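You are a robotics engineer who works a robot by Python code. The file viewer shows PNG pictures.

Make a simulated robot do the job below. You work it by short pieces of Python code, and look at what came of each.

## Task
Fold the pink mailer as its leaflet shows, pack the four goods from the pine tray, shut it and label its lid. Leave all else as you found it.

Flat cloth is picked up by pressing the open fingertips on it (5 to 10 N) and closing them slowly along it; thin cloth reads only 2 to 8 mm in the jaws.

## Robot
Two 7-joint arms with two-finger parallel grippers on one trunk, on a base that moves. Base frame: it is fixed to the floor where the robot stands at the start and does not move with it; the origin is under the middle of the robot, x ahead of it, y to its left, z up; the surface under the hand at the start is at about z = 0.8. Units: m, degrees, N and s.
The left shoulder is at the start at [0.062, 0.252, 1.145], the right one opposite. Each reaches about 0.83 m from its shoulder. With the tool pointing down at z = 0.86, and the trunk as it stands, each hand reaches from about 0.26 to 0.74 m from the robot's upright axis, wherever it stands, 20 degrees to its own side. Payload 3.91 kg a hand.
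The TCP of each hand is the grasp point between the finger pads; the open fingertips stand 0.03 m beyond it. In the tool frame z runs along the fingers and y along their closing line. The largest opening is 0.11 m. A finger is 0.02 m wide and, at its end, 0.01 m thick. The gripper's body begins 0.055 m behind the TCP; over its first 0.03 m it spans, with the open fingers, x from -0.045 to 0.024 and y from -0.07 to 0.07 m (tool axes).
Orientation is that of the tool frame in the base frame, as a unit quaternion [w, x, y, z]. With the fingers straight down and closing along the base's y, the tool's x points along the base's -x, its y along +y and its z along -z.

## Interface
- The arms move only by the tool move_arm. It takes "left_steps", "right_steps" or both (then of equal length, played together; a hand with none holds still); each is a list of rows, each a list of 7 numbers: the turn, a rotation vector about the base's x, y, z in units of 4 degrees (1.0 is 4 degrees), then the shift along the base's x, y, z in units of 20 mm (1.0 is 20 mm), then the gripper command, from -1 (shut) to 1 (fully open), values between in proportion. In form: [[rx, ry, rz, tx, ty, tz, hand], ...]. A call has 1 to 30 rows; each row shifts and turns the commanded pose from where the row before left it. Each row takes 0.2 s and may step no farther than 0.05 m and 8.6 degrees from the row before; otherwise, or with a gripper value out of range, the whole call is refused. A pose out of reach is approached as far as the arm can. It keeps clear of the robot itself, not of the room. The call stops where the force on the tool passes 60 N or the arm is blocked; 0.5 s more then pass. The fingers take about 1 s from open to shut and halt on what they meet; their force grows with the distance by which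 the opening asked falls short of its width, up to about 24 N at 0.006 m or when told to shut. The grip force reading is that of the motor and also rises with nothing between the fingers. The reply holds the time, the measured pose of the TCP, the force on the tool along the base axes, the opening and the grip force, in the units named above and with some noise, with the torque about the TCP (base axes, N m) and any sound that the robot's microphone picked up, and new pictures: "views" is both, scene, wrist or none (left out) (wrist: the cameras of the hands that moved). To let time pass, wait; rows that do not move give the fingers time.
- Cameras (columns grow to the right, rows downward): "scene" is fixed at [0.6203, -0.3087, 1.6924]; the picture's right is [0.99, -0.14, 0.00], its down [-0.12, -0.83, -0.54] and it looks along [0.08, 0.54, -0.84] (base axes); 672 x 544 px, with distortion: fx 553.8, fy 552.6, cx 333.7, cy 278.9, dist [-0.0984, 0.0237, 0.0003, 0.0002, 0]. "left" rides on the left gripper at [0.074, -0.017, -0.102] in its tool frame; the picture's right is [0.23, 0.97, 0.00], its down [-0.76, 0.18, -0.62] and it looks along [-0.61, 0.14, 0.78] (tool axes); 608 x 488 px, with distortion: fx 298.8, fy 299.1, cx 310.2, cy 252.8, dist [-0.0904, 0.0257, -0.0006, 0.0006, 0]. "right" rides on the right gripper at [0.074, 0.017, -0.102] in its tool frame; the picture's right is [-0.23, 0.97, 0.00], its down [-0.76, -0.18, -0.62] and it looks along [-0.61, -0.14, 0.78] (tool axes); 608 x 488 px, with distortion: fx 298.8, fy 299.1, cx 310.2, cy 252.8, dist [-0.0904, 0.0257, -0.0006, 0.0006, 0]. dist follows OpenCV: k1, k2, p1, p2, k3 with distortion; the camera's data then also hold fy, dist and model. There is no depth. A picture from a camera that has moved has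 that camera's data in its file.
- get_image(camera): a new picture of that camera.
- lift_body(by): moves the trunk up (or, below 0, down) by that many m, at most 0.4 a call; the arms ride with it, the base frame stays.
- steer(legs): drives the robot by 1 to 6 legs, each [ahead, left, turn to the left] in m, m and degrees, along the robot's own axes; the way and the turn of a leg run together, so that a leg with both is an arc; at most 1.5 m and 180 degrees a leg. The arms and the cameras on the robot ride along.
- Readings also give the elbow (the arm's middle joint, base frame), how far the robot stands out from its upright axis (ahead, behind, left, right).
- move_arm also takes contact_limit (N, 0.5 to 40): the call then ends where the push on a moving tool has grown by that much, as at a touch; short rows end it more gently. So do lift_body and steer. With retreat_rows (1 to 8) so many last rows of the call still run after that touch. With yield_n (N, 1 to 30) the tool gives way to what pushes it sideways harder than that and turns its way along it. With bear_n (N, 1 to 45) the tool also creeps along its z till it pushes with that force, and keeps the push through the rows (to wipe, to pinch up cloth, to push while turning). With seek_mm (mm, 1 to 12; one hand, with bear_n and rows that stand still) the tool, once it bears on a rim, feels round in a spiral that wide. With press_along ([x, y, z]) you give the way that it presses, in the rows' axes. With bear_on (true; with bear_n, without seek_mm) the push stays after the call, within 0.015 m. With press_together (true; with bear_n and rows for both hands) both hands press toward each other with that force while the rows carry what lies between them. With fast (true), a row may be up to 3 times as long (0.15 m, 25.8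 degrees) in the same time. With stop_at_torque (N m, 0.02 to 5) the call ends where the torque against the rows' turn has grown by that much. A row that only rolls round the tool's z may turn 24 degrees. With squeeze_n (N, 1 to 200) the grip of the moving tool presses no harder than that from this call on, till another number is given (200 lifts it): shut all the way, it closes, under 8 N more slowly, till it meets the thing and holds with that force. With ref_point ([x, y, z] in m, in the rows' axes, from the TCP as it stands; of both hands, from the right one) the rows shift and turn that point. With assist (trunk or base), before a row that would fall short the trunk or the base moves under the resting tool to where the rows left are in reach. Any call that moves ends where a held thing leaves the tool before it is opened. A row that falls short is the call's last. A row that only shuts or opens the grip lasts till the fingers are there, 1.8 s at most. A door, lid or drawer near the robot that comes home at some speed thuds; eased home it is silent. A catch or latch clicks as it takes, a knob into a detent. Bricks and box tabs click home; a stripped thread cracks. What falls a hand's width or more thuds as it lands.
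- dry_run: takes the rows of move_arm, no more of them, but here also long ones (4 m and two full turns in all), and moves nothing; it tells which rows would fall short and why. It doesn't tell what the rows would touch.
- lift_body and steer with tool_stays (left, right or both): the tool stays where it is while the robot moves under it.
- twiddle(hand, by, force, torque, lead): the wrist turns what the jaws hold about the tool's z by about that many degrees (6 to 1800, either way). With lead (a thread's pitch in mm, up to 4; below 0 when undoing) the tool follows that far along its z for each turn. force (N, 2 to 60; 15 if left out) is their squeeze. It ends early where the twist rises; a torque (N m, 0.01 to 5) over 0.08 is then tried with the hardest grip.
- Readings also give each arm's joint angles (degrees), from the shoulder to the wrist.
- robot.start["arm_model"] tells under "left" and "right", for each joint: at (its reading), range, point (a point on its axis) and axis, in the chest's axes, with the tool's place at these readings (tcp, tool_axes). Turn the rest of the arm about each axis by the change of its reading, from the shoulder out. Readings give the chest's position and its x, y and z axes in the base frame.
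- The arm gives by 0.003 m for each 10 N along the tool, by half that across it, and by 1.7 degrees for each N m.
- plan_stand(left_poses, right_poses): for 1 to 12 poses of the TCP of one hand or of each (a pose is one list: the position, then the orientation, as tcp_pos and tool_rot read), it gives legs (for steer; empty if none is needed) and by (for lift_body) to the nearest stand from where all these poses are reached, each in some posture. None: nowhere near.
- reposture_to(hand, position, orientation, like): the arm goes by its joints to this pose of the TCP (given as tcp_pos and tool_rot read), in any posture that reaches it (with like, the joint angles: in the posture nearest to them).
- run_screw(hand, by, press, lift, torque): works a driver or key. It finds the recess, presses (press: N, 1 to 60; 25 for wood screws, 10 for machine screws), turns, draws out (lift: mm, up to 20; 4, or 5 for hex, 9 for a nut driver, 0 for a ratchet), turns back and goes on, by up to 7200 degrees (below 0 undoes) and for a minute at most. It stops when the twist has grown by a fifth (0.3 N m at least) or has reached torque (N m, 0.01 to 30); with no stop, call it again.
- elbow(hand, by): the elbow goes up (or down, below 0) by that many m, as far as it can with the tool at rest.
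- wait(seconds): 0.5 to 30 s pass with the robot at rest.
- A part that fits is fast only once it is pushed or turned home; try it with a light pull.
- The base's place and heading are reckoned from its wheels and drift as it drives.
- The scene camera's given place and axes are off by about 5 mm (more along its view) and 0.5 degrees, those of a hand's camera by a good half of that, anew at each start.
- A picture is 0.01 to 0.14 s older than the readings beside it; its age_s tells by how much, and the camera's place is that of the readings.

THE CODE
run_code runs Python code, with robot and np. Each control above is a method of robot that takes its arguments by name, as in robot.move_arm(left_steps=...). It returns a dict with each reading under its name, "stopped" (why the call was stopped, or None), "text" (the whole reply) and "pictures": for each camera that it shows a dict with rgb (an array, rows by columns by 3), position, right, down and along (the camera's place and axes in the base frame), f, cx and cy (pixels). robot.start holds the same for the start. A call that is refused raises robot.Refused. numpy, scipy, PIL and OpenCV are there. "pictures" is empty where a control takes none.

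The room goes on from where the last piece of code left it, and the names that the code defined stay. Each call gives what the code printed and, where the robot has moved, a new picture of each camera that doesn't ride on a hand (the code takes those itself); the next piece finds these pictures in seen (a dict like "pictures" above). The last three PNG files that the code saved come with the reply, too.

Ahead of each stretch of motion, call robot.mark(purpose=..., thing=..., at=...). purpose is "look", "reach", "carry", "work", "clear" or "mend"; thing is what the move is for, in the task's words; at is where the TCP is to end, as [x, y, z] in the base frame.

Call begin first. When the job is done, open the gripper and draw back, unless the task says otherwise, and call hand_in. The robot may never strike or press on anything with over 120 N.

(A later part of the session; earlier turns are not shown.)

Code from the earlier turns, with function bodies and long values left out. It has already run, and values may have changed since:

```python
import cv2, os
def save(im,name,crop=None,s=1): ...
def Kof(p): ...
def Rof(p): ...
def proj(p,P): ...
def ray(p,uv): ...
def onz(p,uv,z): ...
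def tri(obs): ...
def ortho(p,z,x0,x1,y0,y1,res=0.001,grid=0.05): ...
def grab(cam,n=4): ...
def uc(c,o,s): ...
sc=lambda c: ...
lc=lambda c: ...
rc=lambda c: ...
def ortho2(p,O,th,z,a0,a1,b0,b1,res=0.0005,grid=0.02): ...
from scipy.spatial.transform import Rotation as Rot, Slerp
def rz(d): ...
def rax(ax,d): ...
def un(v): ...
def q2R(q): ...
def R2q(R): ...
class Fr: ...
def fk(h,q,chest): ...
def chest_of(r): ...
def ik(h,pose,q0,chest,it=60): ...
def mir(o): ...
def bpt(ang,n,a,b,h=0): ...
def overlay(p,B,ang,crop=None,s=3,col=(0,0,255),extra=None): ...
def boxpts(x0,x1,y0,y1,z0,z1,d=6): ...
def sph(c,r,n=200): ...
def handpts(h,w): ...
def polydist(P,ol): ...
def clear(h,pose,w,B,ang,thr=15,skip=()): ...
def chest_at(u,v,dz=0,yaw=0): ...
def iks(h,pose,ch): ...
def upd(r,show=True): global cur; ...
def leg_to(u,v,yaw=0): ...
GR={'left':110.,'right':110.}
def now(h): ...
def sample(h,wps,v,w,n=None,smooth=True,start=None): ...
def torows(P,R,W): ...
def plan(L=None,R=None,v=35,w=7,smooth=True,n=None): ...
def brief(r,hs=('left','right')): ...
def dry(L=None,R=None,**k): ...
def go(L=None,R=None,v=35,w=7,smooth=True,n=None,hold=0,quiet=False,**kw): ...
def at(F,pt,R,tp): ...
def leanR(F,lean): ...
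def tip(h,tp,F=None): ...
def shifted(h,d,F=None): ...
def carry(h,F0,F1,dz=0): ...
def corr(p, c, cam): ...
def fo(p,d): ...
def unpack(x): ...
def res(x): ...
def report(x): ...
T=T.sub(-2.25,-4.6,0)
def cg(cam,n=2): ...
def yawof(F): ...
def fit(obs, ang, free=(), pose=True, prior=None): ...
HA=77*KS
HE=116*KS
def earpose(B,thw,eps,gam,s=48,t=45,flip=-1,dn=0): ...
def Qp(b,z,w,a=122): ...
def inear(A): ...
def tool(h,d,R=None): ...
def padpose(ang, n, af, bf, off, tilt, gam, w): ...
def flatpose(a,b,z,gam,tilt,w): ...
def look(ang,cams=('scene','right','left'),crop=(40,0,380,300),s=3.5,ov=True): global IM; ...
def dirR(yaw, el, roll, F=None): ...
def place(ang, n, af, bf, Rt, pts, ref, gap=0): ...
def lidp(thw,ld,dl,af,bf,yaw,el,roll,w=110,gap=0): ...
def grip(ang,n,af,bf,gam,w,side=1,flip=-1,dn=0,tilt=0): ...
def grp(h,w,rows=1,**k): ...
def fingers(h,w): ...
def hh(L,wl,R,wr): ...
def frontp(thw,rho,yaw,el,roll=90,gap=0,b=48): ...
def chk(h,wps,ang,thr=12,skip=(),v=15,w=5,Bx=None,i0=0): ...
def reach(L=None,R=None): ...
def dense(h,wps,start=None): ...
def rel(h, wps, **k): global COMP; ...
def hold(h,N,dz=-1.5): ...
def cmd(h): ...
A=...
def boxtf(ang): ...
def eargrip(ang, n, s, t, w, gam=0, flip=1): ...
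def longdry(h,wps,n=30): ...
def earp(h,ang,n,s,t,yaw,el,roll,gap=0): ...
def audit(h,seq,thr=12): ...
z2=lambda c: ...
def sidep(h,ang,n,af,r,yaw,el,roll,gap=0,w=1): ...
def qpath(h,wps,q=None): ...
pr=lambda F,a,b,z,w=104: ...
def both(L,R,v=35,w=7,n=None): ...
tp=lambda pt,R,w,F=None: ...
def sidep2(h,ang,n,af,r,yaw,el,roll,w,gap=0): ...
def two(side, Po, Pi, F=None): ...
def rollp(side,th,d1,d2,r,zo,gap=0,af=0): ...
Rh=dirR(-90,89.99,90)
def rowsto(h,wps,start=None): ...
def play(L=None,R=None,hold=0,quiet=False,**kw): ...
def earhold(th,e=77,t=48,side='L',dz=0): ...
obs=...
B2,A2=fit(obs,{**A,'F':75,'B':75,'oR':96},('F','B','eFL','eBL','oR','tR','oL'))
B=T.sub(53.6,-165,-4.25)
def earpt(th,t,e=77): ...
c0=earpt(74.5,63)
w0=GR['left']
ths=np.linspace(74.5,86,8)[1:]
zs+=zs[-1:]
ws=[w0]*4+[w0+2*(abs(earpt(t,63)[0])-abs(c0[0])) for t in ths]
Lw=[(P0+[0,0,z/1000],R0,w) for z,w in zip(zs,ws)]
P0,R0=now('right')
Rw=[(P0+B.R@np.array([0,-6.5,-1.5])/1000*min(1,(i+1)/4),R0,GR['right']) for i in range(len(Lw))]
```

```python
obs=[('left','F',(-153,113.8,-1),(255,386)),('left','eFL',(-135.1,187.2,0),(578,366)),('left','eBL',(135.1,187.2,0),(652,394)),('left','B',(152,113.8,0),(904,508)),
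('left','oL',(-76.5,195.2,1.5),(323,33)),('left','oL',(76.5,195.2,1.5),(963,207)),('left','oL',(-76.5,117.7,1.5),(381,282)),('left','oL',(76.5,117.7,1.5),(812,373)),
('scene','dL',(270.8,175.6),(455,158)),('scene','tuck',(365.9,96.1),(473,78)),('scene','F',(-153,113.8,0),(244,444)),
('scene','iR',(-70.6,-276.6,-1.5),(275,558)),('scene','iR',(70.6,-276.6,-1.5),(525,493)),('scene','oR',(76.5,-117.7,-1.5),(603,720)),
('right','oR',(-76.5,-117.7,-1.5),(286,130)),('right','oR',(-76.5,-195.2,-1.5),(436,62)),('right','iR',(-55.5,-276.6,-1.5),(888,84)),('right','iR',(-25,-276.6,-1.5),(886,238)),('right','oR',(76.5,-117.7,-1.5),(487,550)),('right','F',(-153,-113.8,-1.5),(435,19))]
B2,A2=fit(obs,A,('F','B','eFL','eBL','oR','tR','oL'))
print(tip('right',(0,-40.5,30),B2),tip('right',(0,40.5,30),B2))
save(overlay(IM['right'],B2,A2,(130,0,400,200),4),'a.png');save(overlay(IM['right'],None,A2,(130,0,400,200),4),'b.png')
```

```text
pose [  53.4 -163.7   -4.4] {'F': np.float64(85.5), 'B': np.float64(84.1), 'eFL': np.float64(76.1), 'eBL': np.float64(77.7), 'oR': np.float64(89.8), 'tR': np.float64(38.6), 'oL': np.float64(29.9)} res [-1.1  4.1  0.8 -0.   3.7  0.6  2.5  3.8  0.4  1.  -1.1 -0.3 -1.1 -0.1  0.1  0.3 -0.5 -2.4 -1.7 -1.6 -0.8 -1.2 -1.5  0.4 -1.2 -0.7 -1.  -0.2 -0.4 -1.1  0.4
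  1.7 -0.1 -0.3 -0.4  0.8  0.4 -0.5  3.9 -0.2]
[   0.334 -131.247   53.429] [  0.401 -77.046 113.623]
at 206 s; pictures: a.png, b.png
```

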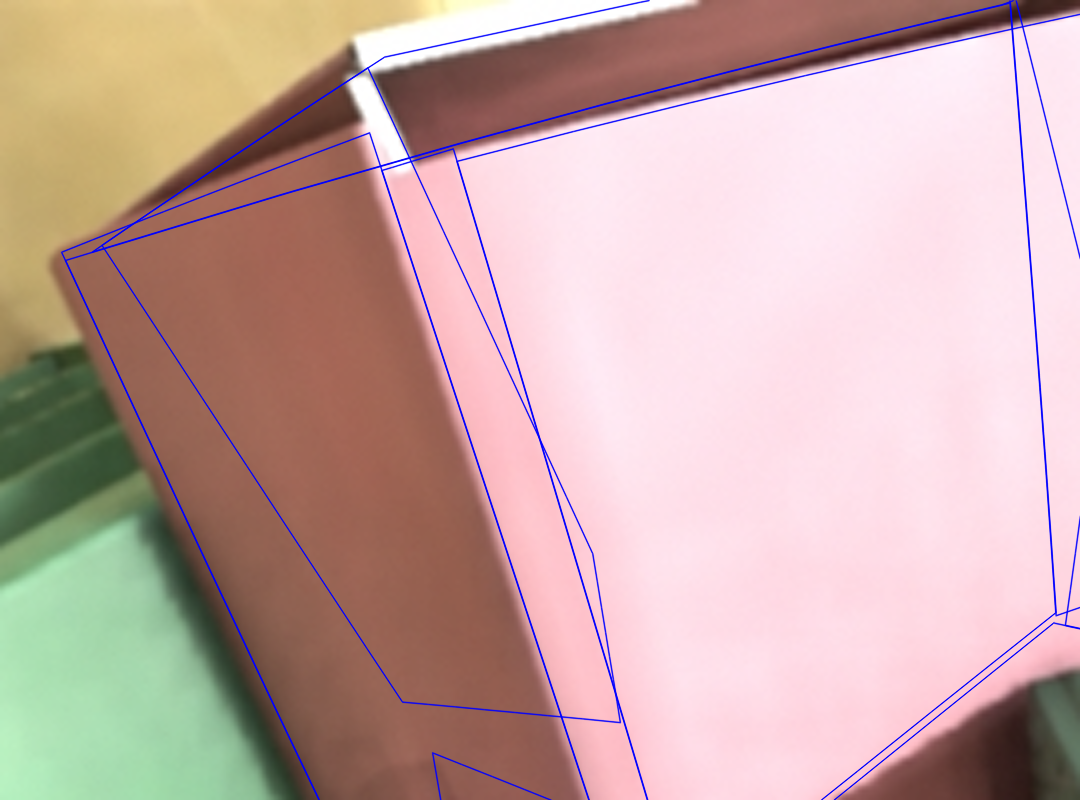

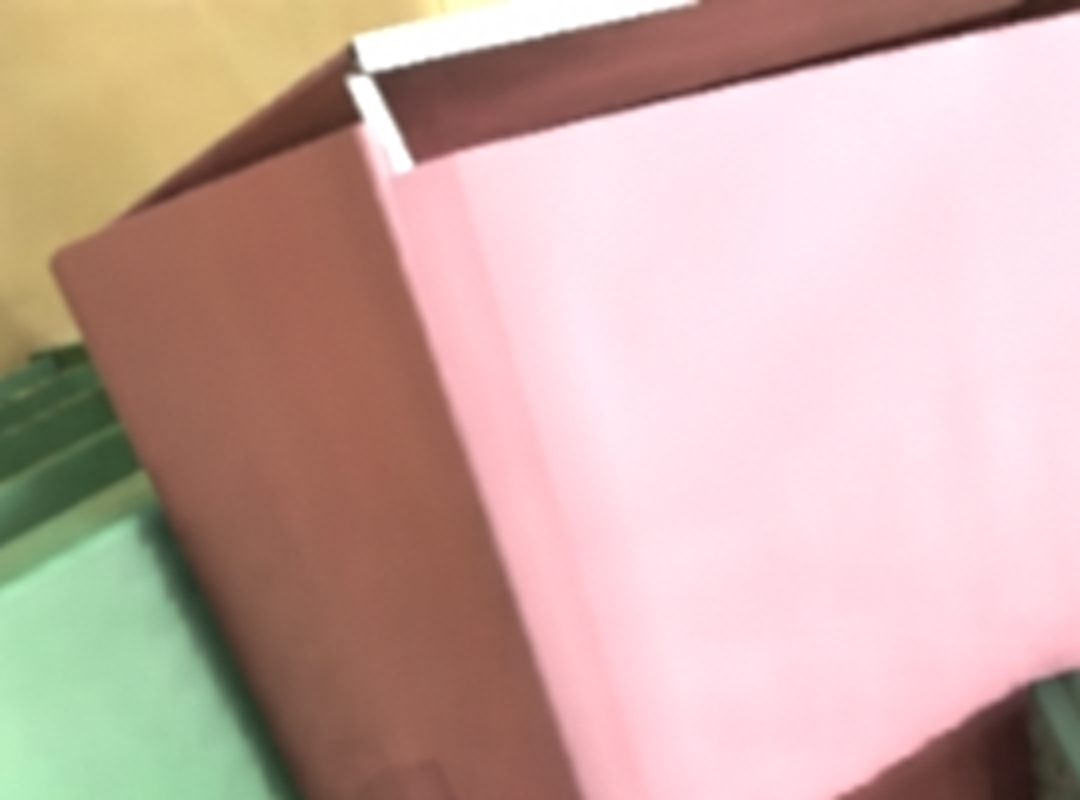

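```python
B=T.sub(53.4,-163.9,-4.35);A.update(F=85.5,B=84.5,oR=90,tR=38.6,iR=14,oL=30,eFR=90,eBR=90)
def rollpath(side,phis,r0=131,gap0=12,zo0=53.4,ph0=142.5):
    PH=[100,120,142.5,165,185,210,235,254,265,270];D1=[8,22,38.6,55,70,82,90,92,90,90]
    out=[]
    for ph in phis:
        d1=np.interp(ph,PH,D1);d2=ph-90-d1;sb=1 if side=='L' else -1
        an={**A,'o'+side:90,'t'+side:d1,'i'+side:d2}
        zi=bpt(an,'i'+side,0,sb*(117.7+r0),-1.5)[2]
        zo=min(np.interp(ph,[ph0,185,215],[zo0,55,50.5]),zi)-1.5
        out.append(rollp(side,90,d1,d2,r0,zo,np.interp(ph,[ph0,175],[gap0,0.3])))
    return out
def lagw(wps,w0): return [(p[0],p[1],w) for p,w in zip(wps+wps[-1:],[w0]+[p[2] for p in wps])]
rp=rollpath('R',np.arange(149,256,6.6))
for po,an in rp[::2]: print(B.inv(po[0]+po[1][:,2]*.03).round(1),(B.R.T@po[1][:,2]).round(2),round(po[2],1),{k:v for k,v in clear('right',po,po[2],B,an,12).items() if not k.endswith('R')})
Rw=lagw([p for p,_ in rp],GR['right'])
P0,R0=now('left');Lw=[(P0+[0,0,-0.0011],R0,GR['left']),(P0+[0,0,-0.0021],R0,GR['left']-3.2),(P0+[0,0,-0.0021],R0,GR['left']-6.4)];Lw+=Lw[-1:]*(len(Rw)-3)
t=robot.dry_run(right_steps=rowsto('right',Rw).tolist())['text'];print(t)
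if 'every row' in t:
    robot.mark(purpose='work',thing="pink mailer's right inner wall",at=Rw[-1][0].tolist())
    r=play(L=Lw[:9],R=Rw[:9],hold=2)
    A.update(rp[8][1]);A.update(F=87.5,B=87)
    look(A)
```

```text
[   0.  -101.4   81.5] [ 0.    0.71 -0.7 ] 78.3 {}
[  0.  -96.2  76.5] [ 0.    0.63 -0.78] 71.5 {}
[ -0.  -92.4  71. ] [ 0.    0.52 -0.86] 63.4 {}
[  0.  -92.2  65.1] [ 0.    0.36 -0.93] 58.6 {}
[ -0.  -93.3  58.5] [ 0.    0.22 -0.97] 53.7 {}
[  0.  -95.7  52.4] [-0.    0.08 -1.  ] 47.8 {}
[ -0.  -99.1  45.5] [ 0.  0. -1.] 40.9 {}
[   0.  -103.4   38.7] [-0.  0. -1.] 32.3 {}
[   0.  -108.3   34.2] [ 0.  0. -1.] 22.5 {}
every row is in reach
t=208.4 stop=None
 l T[ 62.4 -40.5 100.1] B[ -0.4 123.8 100.1] F[-1.1  0.5  8.3] Tq[-0.01  0.08  0.01] w=26.7 g=0.1 q=[ 98  26 -78 104  75 -98 -19]
 r T[  47.2 -264.4   89.1] B[   1.4 -100.6   89.1] F[-0.8  0.3  2.2] Tq[0.02 0.03 0.02] w=56.6 g=0.7 q=[ 81  38 -60 114  72 -94  70]
 left joints allow a turn about the tool's z of: [150.0, -200.0]
 right joints allow a turn about the tool's z of: [110.0, -240.0]
at 208 s; pictures: scene, scene.png, right.png, left.png
```

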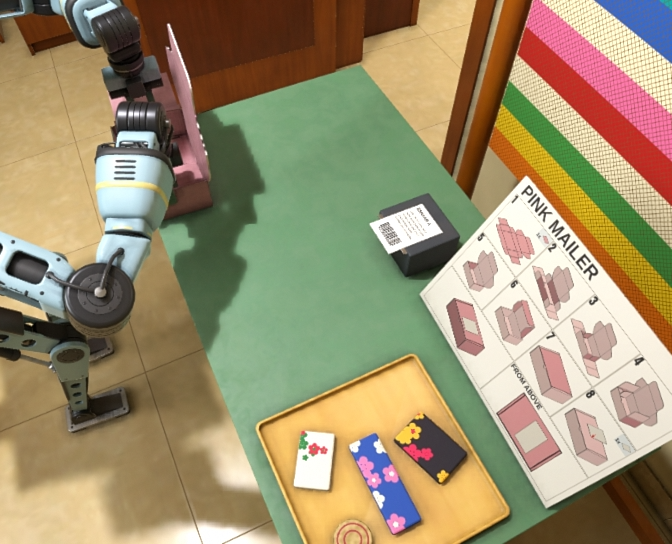

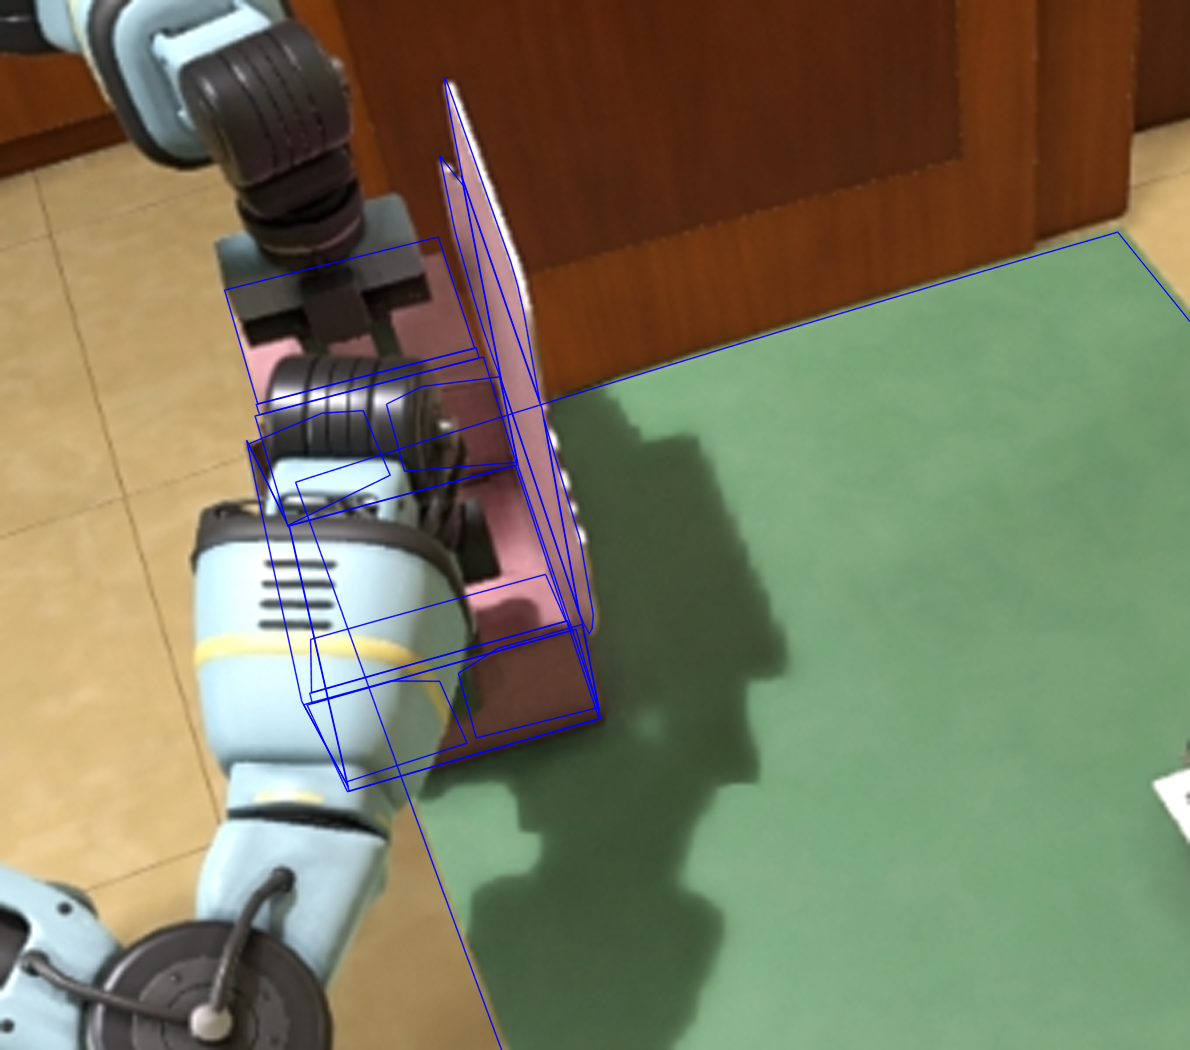

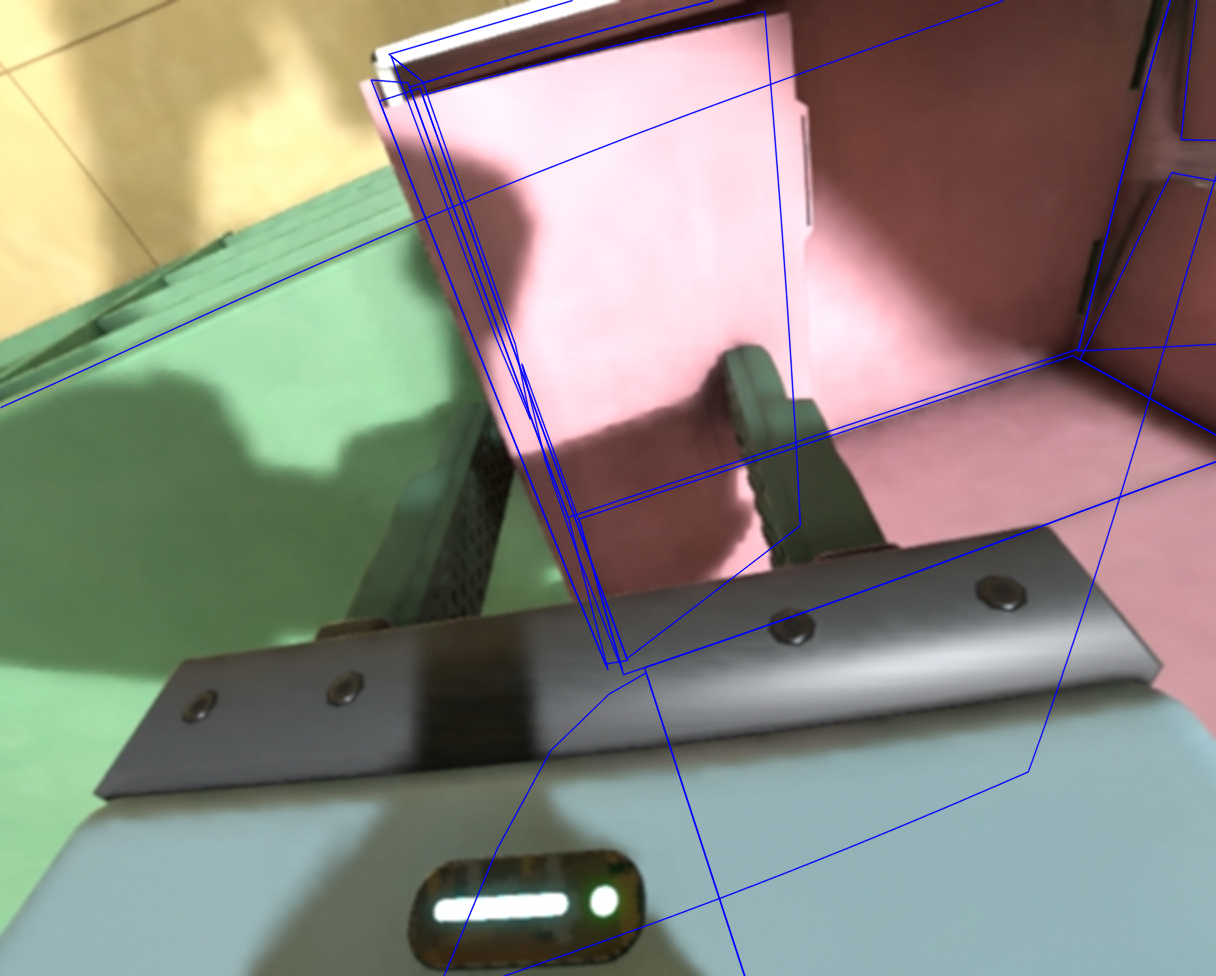

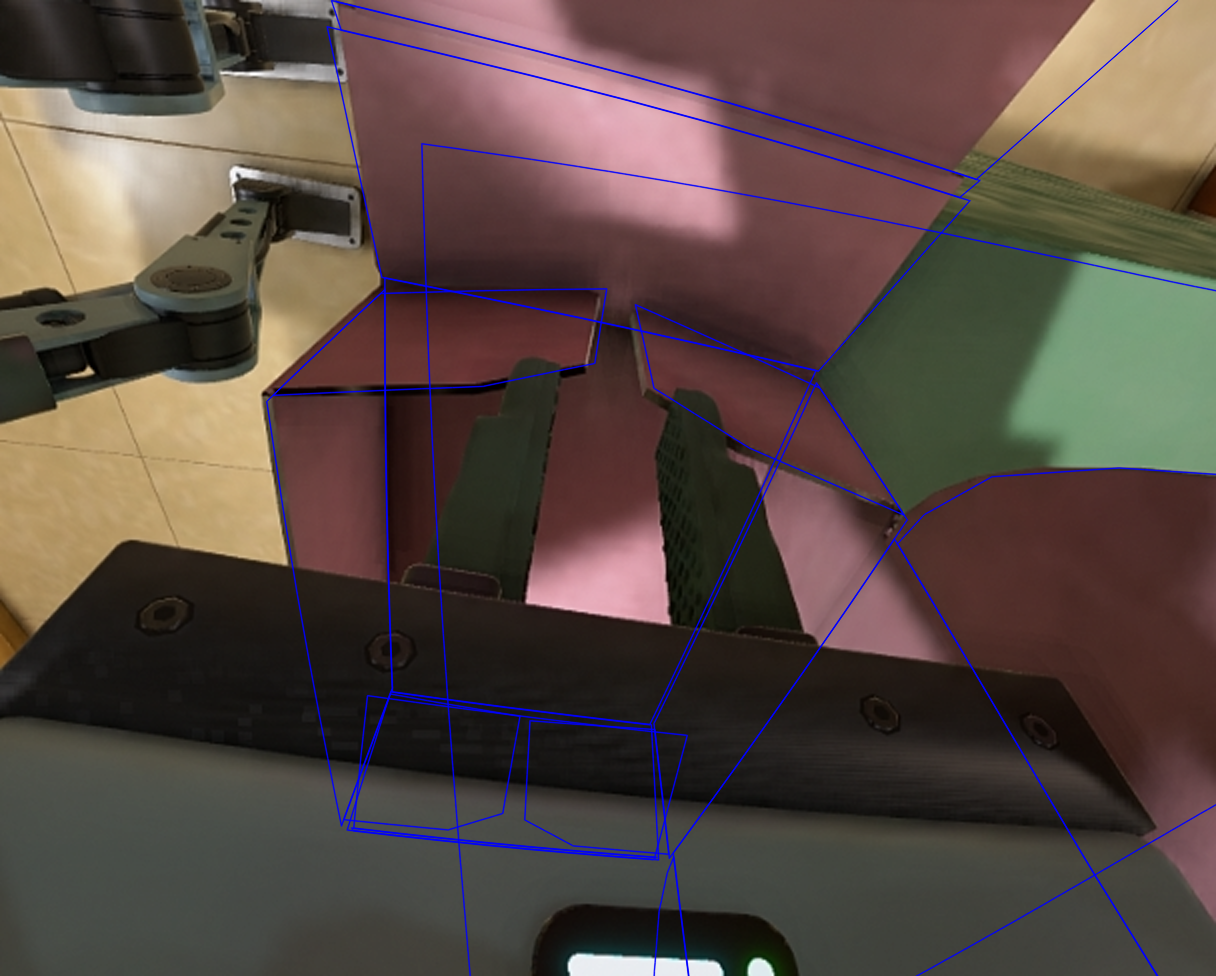

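```python
rest=Rw[9:]
P,Rr,w=rest[-1]
fin=tp((0,-114.2,33),Rr,9)
rest+=[(0.5*(P+fin[0]),Rr,w),(fin[0],Rr,15.5),(fin[0],Rr,10)]
robot.mark(purpose='work',thing="pink mailer's right inner wall",at=fin[0].tolist())
r=play(R=rest,hold=3)
A.update(tR=90,iR=90)
look(A)
```

```text
t=212.6 stop=None
 l T[ 62.7 -40.9 100.2] B[ -0.1 123.4 100.2] F[ 0.3 -1.5  8.7] Tq[-0.02  0.1   0.05] w=26.5 g=0.1 q=[ 98  26 -78 104  75 -98 -19]
 r T[  45.8 -273.8   62.9] B[   0.7 -110.1   62.9] F[-0.8  3.5  5.6] Tq[ 0.73  0.02 -0.02] w=19.2 g=21.8 q=[ 85  36 -68 112  68 -99  73]
 right joints allow a turn about the tool's z of: [100.0, -250.0]
at 213 s; pictures: scene, scene.png, right.png, left.png
```

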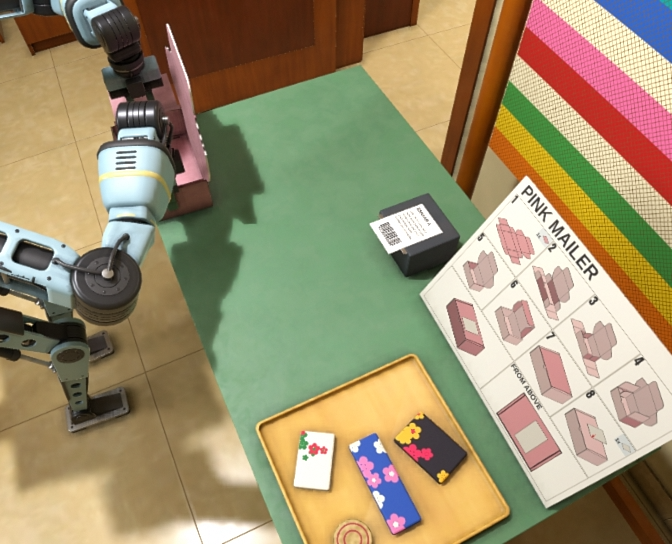

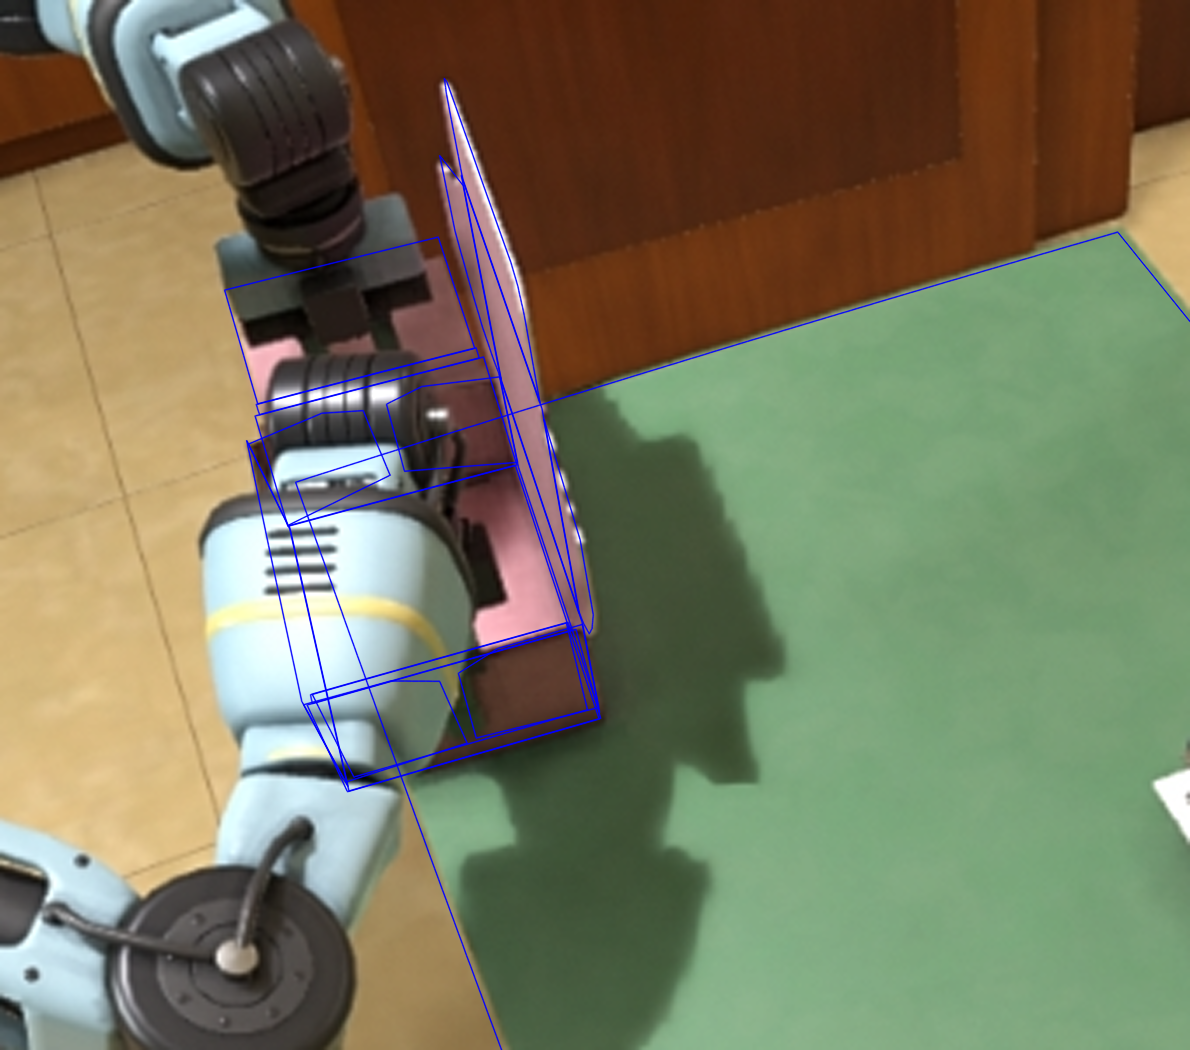

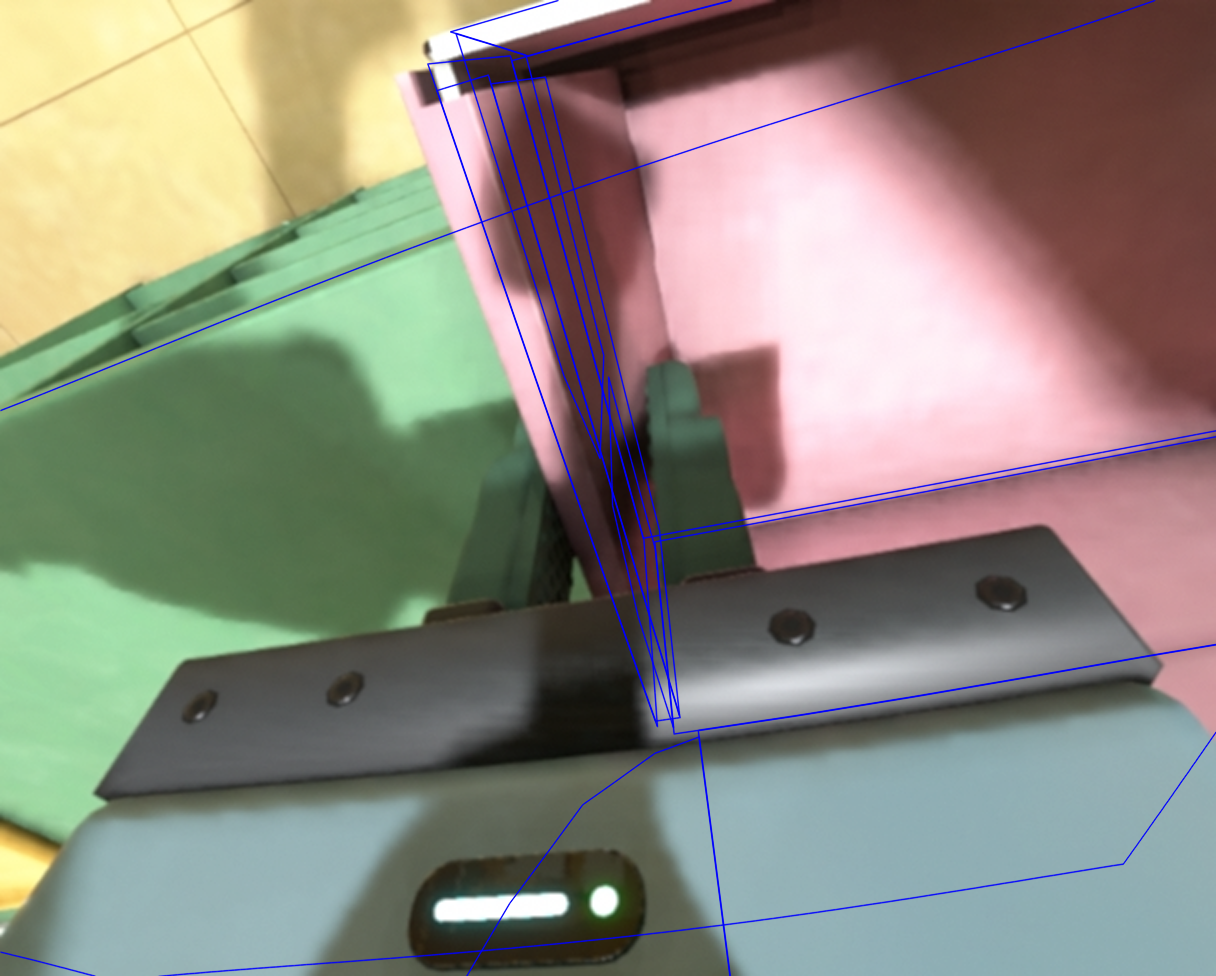

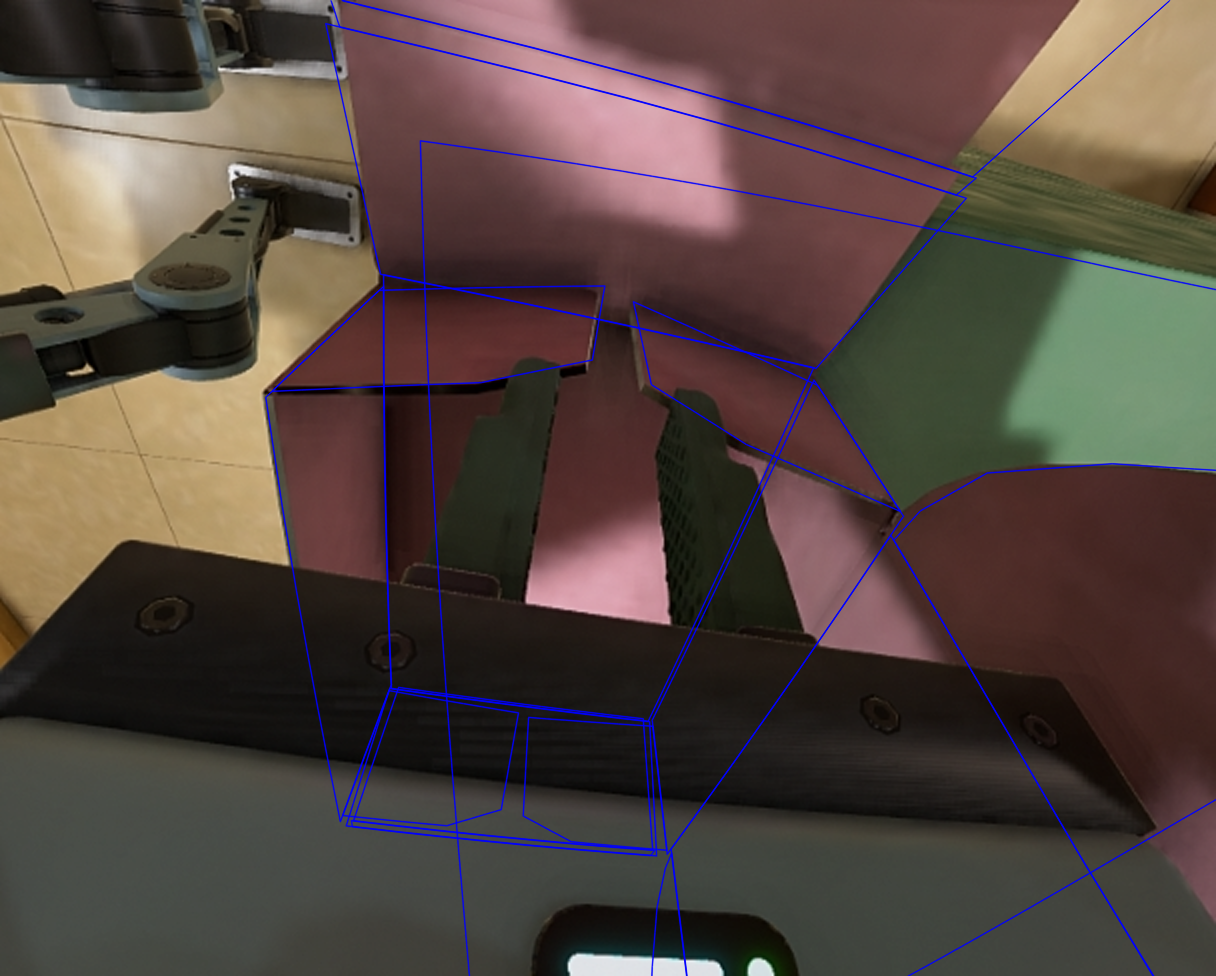

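```python
def pinchR(side,psi):
    sb=1 if side=='L' else -1;p=np.radians(psi);z=np.array([0,-sb*np.sin(p),-np.cos(p)]);return B.rot(z,np.cross(z,[-1,0,0]))
CM={'right':fin[:2]}
def playc(hold=0,quiet=False,**kw):
    # like play, but the rows start from the last commanded pose
    W={h:kw.pop(k) for h,k in (('left','L'),('right','R')) if k in kw}
    rows={h:rowsto(h,x,CM.get(h)) for h,x in W.items()}
    if hold: rows={h:np.r_[r,np.tile(np.r_[np.zeros(6),r[-1,6]],(hold,1))] for h,r in rows.items()}
    r=upd(robot.move_arm(**{h+'_steps':x.tolist() for h,x in rows.items()},**kw),False)
    for h,x in W.items(): GR[h]=x[-1][2];CM[h]=x[-1][:2] if not r['stopped'] else None
    if not quiet: brief(r)
    return r
R1=pinchR('R',1)
Rw=[tp((0,-109.5,33),R1,22),tp((0,-107,31),R1,27),tp((0,-106.5,24),R1,27),tp((0,-106.5,17),R1,27),tp((0,-106.8,13),R1,27),
    tp((0,-108.2,13),R1,27),tp((0,-110.2,13),R1,22),tp((0,-112.2,13),R1,17),tp((0,-113.6,13),R1,12),tp((0,-114.2,13),R1,7),tp((0,-114.2,13),R1,2)]
robot.mark(purpose='work',thing="pink mailer's right inner wall, tabs into their slots",at=Rw[-1][0].tolist())
r=playc(R=Rw,hold=3)
look(A,['right','scene'])
```

```text
t=215.6 stop=None
 l T[ 62.5 -40.3  99.8] B[ -0.3 123.9  99.8] F[-0.4 -0.   9.2] Tq[ 0.03  0.02 -0.01] w=26.5 g=0.0 q=[ 98  26 -78 104  75 -98 -19]
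 r T[  44.4 -277.6   44.9] B[  -0.3 -114.1   44.9] F[-0.2 -2.8  8. ] Tq[-0.16 -0.    0.01] w=8.9 g=23.1 q=[ 83  36 -70 110  66 -98  72]
 right joints allow a turn about the tool's z of: [110.0, -250.0]
at 216 s; pictures: scene, right.png, scene.png
```

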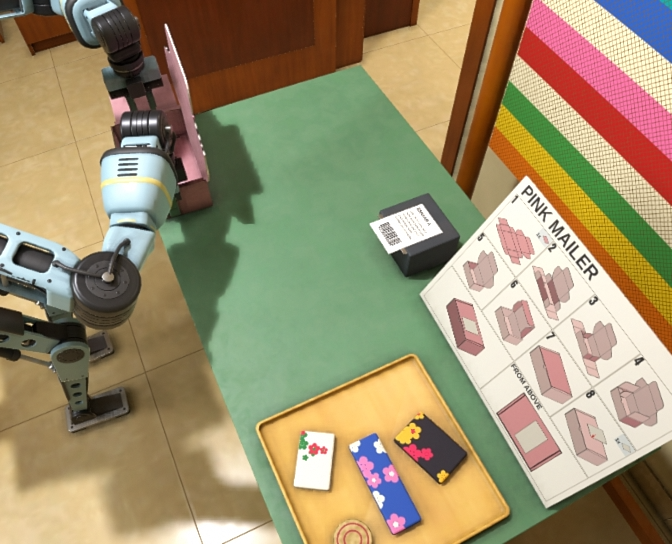

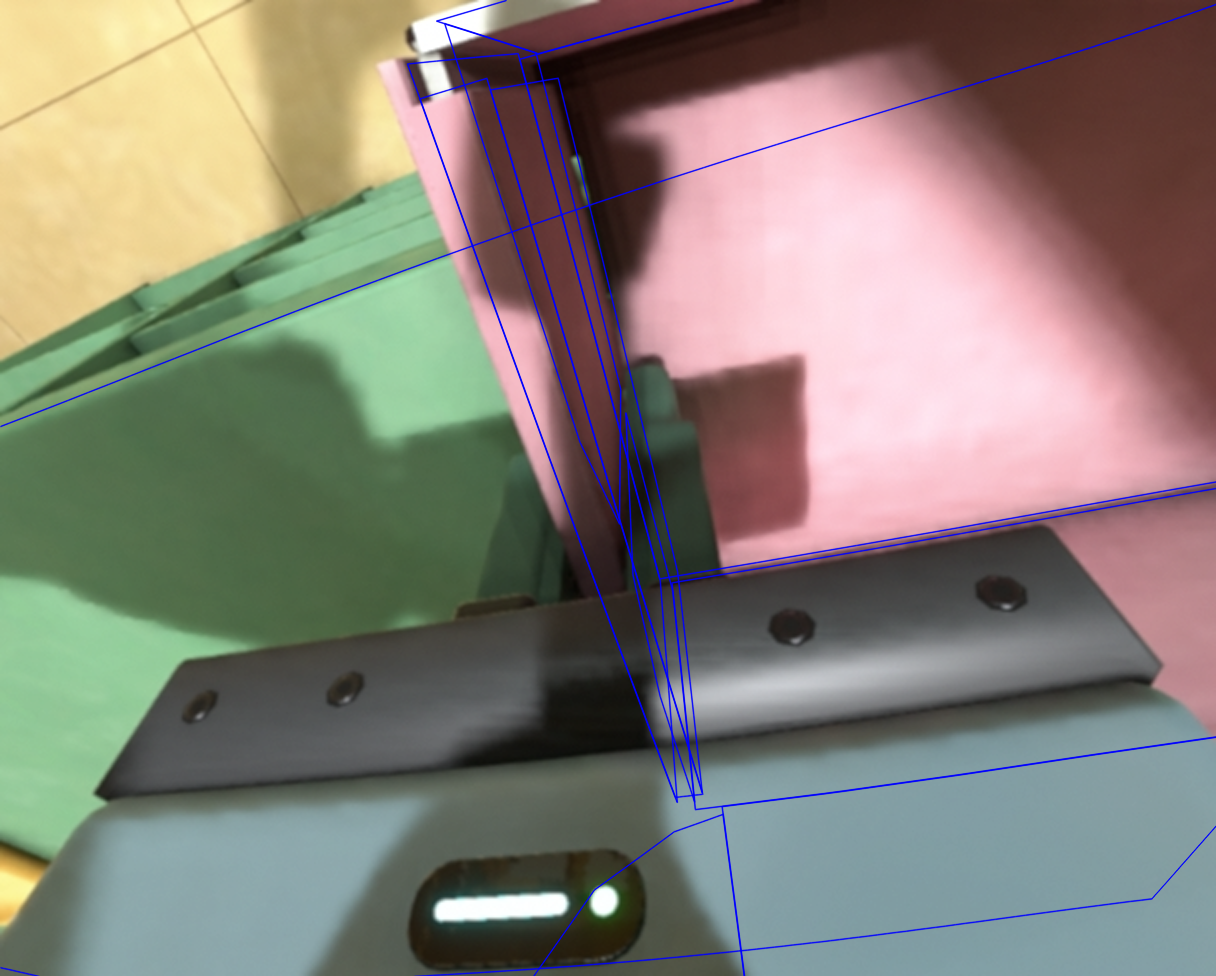

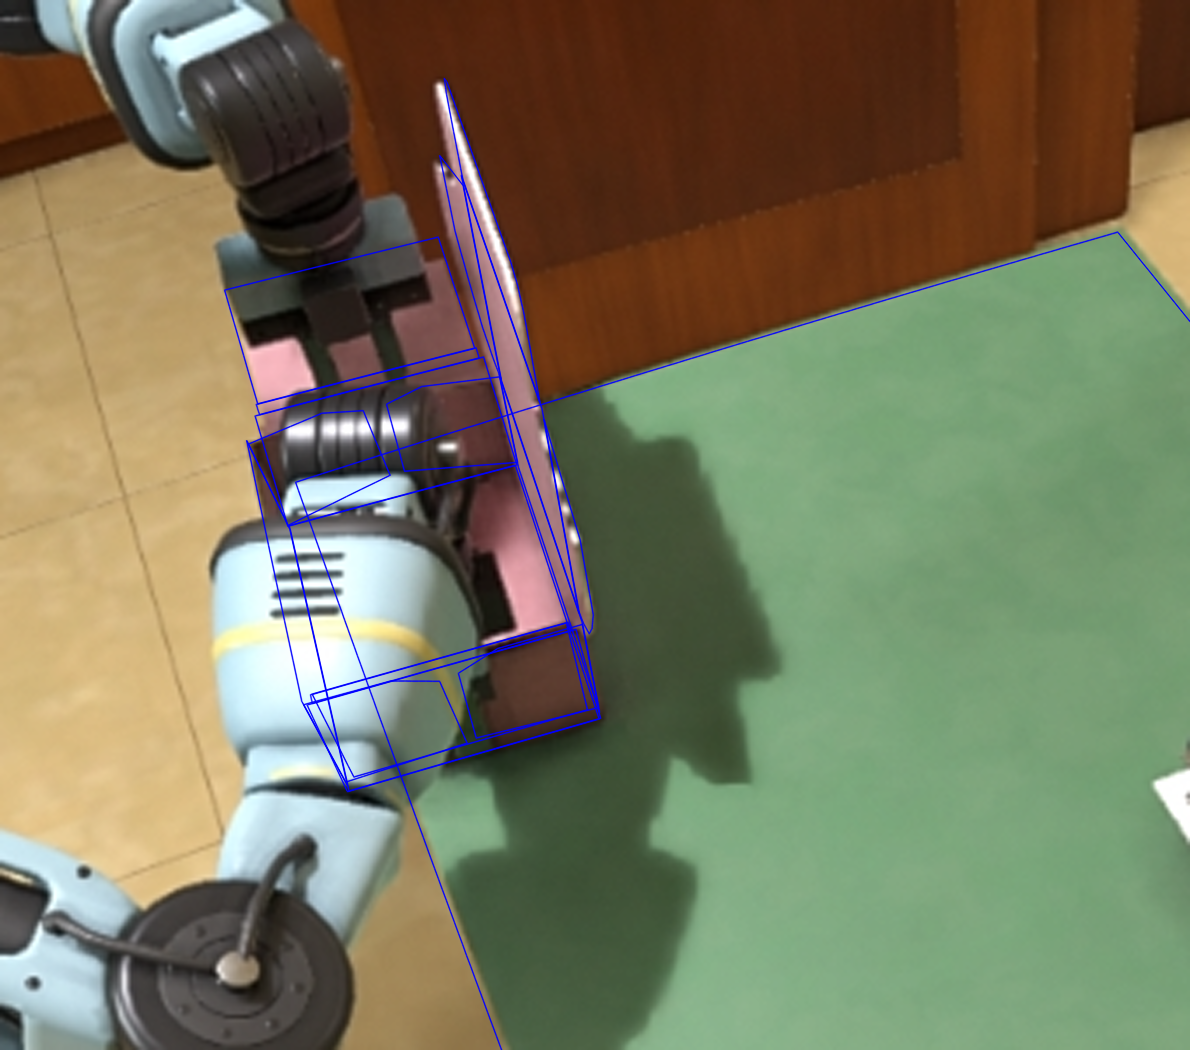

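```python
print(r['text'])
p=cg('right',4)
a=cv2.resize(p['rgb'][10:200,170:360],None,fx=5,fy=5,interpolation=cv2.INTER_CUBIC);save(np.clip((a/255.)**0.6*255,0,255).astype(np.uint8),'a.png')
```

```text
clock: 215.6
left_tcp_pos: [0.341, 0.6953, 0.8998]
left_tool_rot: [0.001, 0.62, 0.785, 0.003]
left_force: [-0.4, -0.1, 9.2]
left_mean force: [-0.24, 0.34, 7.97]
left_torque: [0.02, 0.03, -0.01]
left_opening: 0.0265
left_grip_force: 0.0
left_joint angles: [98.0, 26.4, -77.9, 104.3, 75.0, -97.5, -18.7]
left_elbow: [0.1539, 0.9395, 1.0538]
right_tcp_pos: [0.3951, 0.4635, 0.8449]
right_tool_rot: [-0.001, -0.114, 0.993, 0.001]
right_force: [0.5, -2.8, 8.0]
right_mean force: [-0.21, -1.68, 7.25]
right_torque: [-0.16, -0.04, 0.01]
right_opening: 0.0089
right_grip_force: 23.1
right_joint angles: [83.3, 36.0, -69.7, 110.2, 65.6, -98.3, 71.8]
right_elbow: [0.3425, 0.1609, 0.9984]
right joints allow a turn about the tool's z of: [110.0, -250.0]
trunk travel left (down, up): [-0.41, 0.105]
robot x, y, heading: [-0.0775, 0.4762, 17.1]
stands out: [0.523, 0.288, 0.439, 0.497]
chest position: [-0.0373, 0.4862, 1.1551]
chest axes: [[0.8592, 0.2682, -0.4357], [-0.2979, 0.9546, 0.0001], [0.416, 0.1297, 0.9001]]
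at 216 s; pictures: a.png
```

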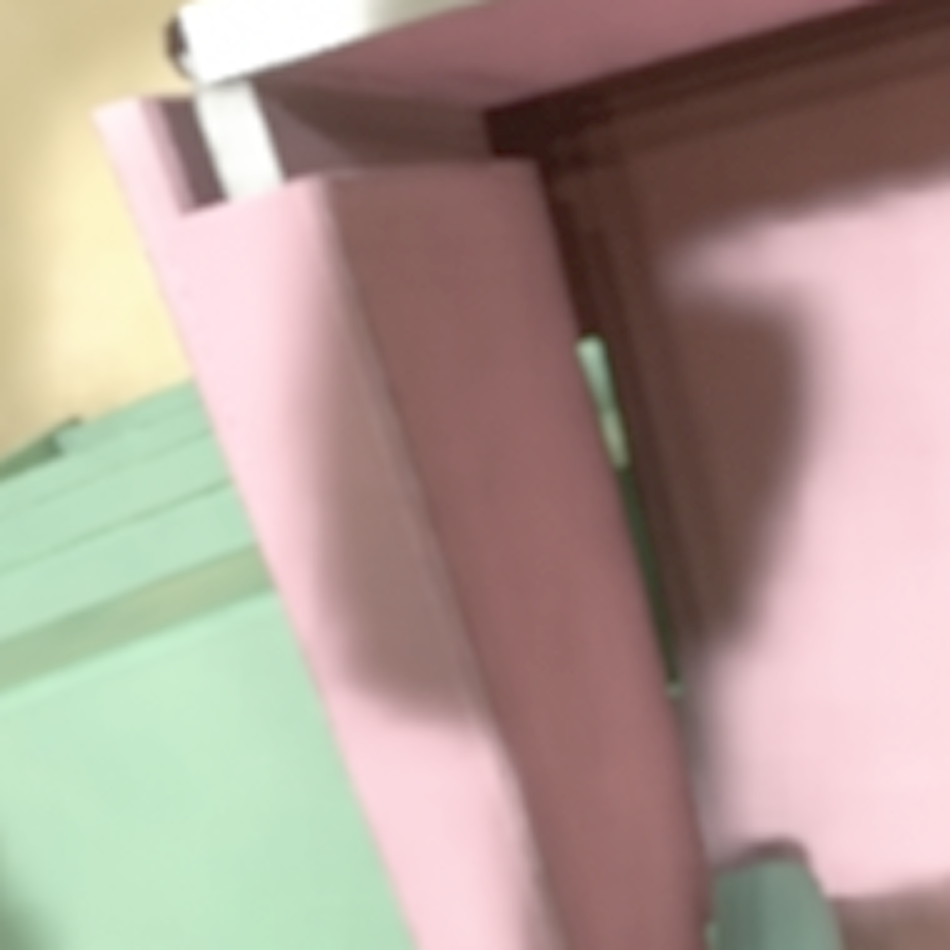

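```python
R0_=pinchR('R',0.3)
Rw=[tp((0,-114.2,z),R0_,2) for z in (11,9,7,5,3.5)]
robot.mark(purpose='work',thing="pink mailer's right inner wall, tabs into their slots",at=tp((0,-114.2,11),R0_,2)[0].tolist())
r=playc(R=Rw,hold=2);print(r['right_mean force'])
p2=cg('right',4)
a=cv2.resize(p2['rgb'][10:200,170:360],None,fx=5,fy=5,interpolation=cv2.INTER_CUBIC);save(np.clip((a/255.)**0.6*255,0,255).astype(np.uint8),'a.png')
```

```text
t=217.1 stop=None
 l T[ 62.4 -40.3  99.8] B[ -0.4 124.   99.8] F[ 1.8 -0.7  7. ] Tq[-0.01  0.02  0.01] w=26.5 g=0.1 q=[ 98  26 -78 104  75 -97 -19]
 r T[  45.2 -278.5   43.2] B[   0.5 -114.9   43.2] F[-3.1 -3.7 25.9] Tq[-0.18  0.19  0.01] w=9.0 g=23.3 q=[ 83  36 -70 110  65 -98  72]
 right joints allow a turn about the tool's z of: [110.0, -250.0]
 heard: click, click
[-2.55, -5.33, 24.98]
at 217 s; pictures: scene, a.png
```

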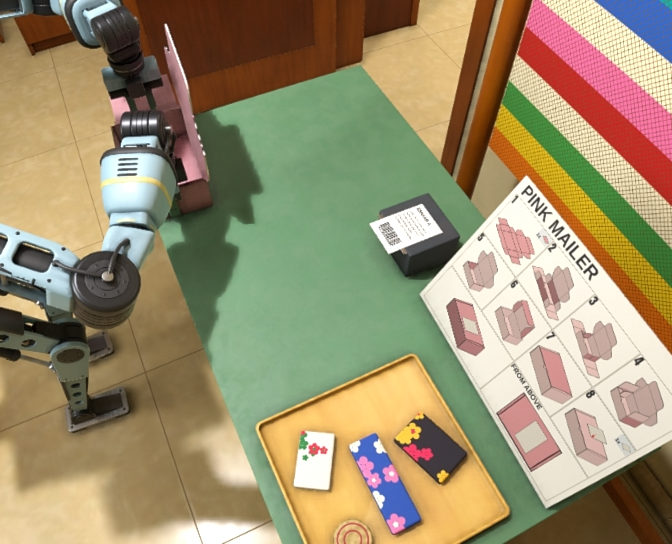

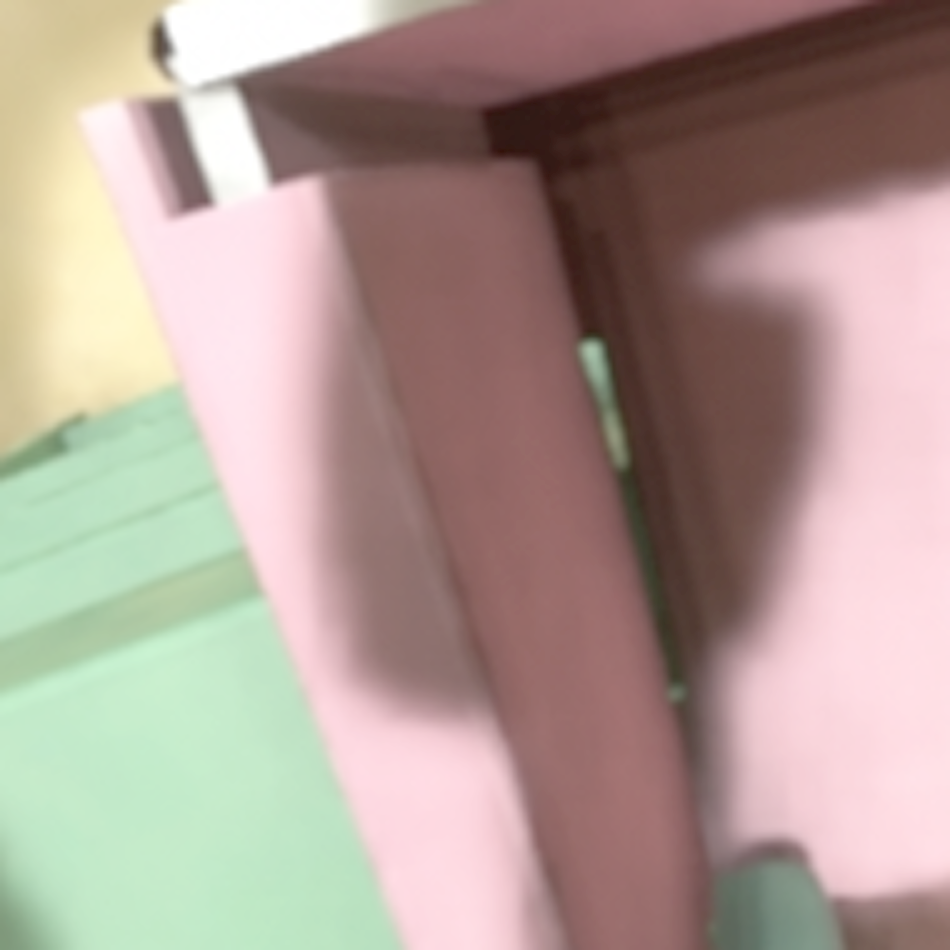

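```python
A.update(F=87.5,B=87.7,oR=89,tR=91,iR=90,oL=40,tL=15,iL=0,eFL=80,eBL=80)
Lw=[tp((0,125,92),Rh,26),tp((0,170,150),dirR(-90,74,68),22),tp((0,250,152),dirR(-90,48,36),18),tp((0,282,112),dirR(-90,24,10),14),tp((0,266,84),dirR(-90,12,0),12)]
for t in (30,45):
    c=chk('left',Lw,{**A,'oL':t},thr=14,i0=2)
qpath('left',Lw)
if all(v[0]>=6 for v in c.values()) and reach(L=Lw):
    robot.mark(purpose='reach',thing="pink mailer's left side wall",at=Lw[-1][0].tolist())
    r=go(L=Lw[:1],v=12,quiet=True)
    look(A,['left','scene'])
```

```text
left 31 {}
left 31 {}
[  0. 125.  92.] [108  27 -86 104  83 -92 -17] 0
[  0. 170. 150.] [109  43 -79 110  95 -84  -6] 0
[ -0. 250. 152.] [ 95  62 -69 104 116 -71  -5] 0
[  0. 282. 112.] [ 73  62 -56  90 138 -71  -7] 0
[ -0. 266.  84.] [ 58  53 -40  83 138 -76  -3] 0
every row is in reach
at 219 s; pictures: scene, left.png, scene.png
```

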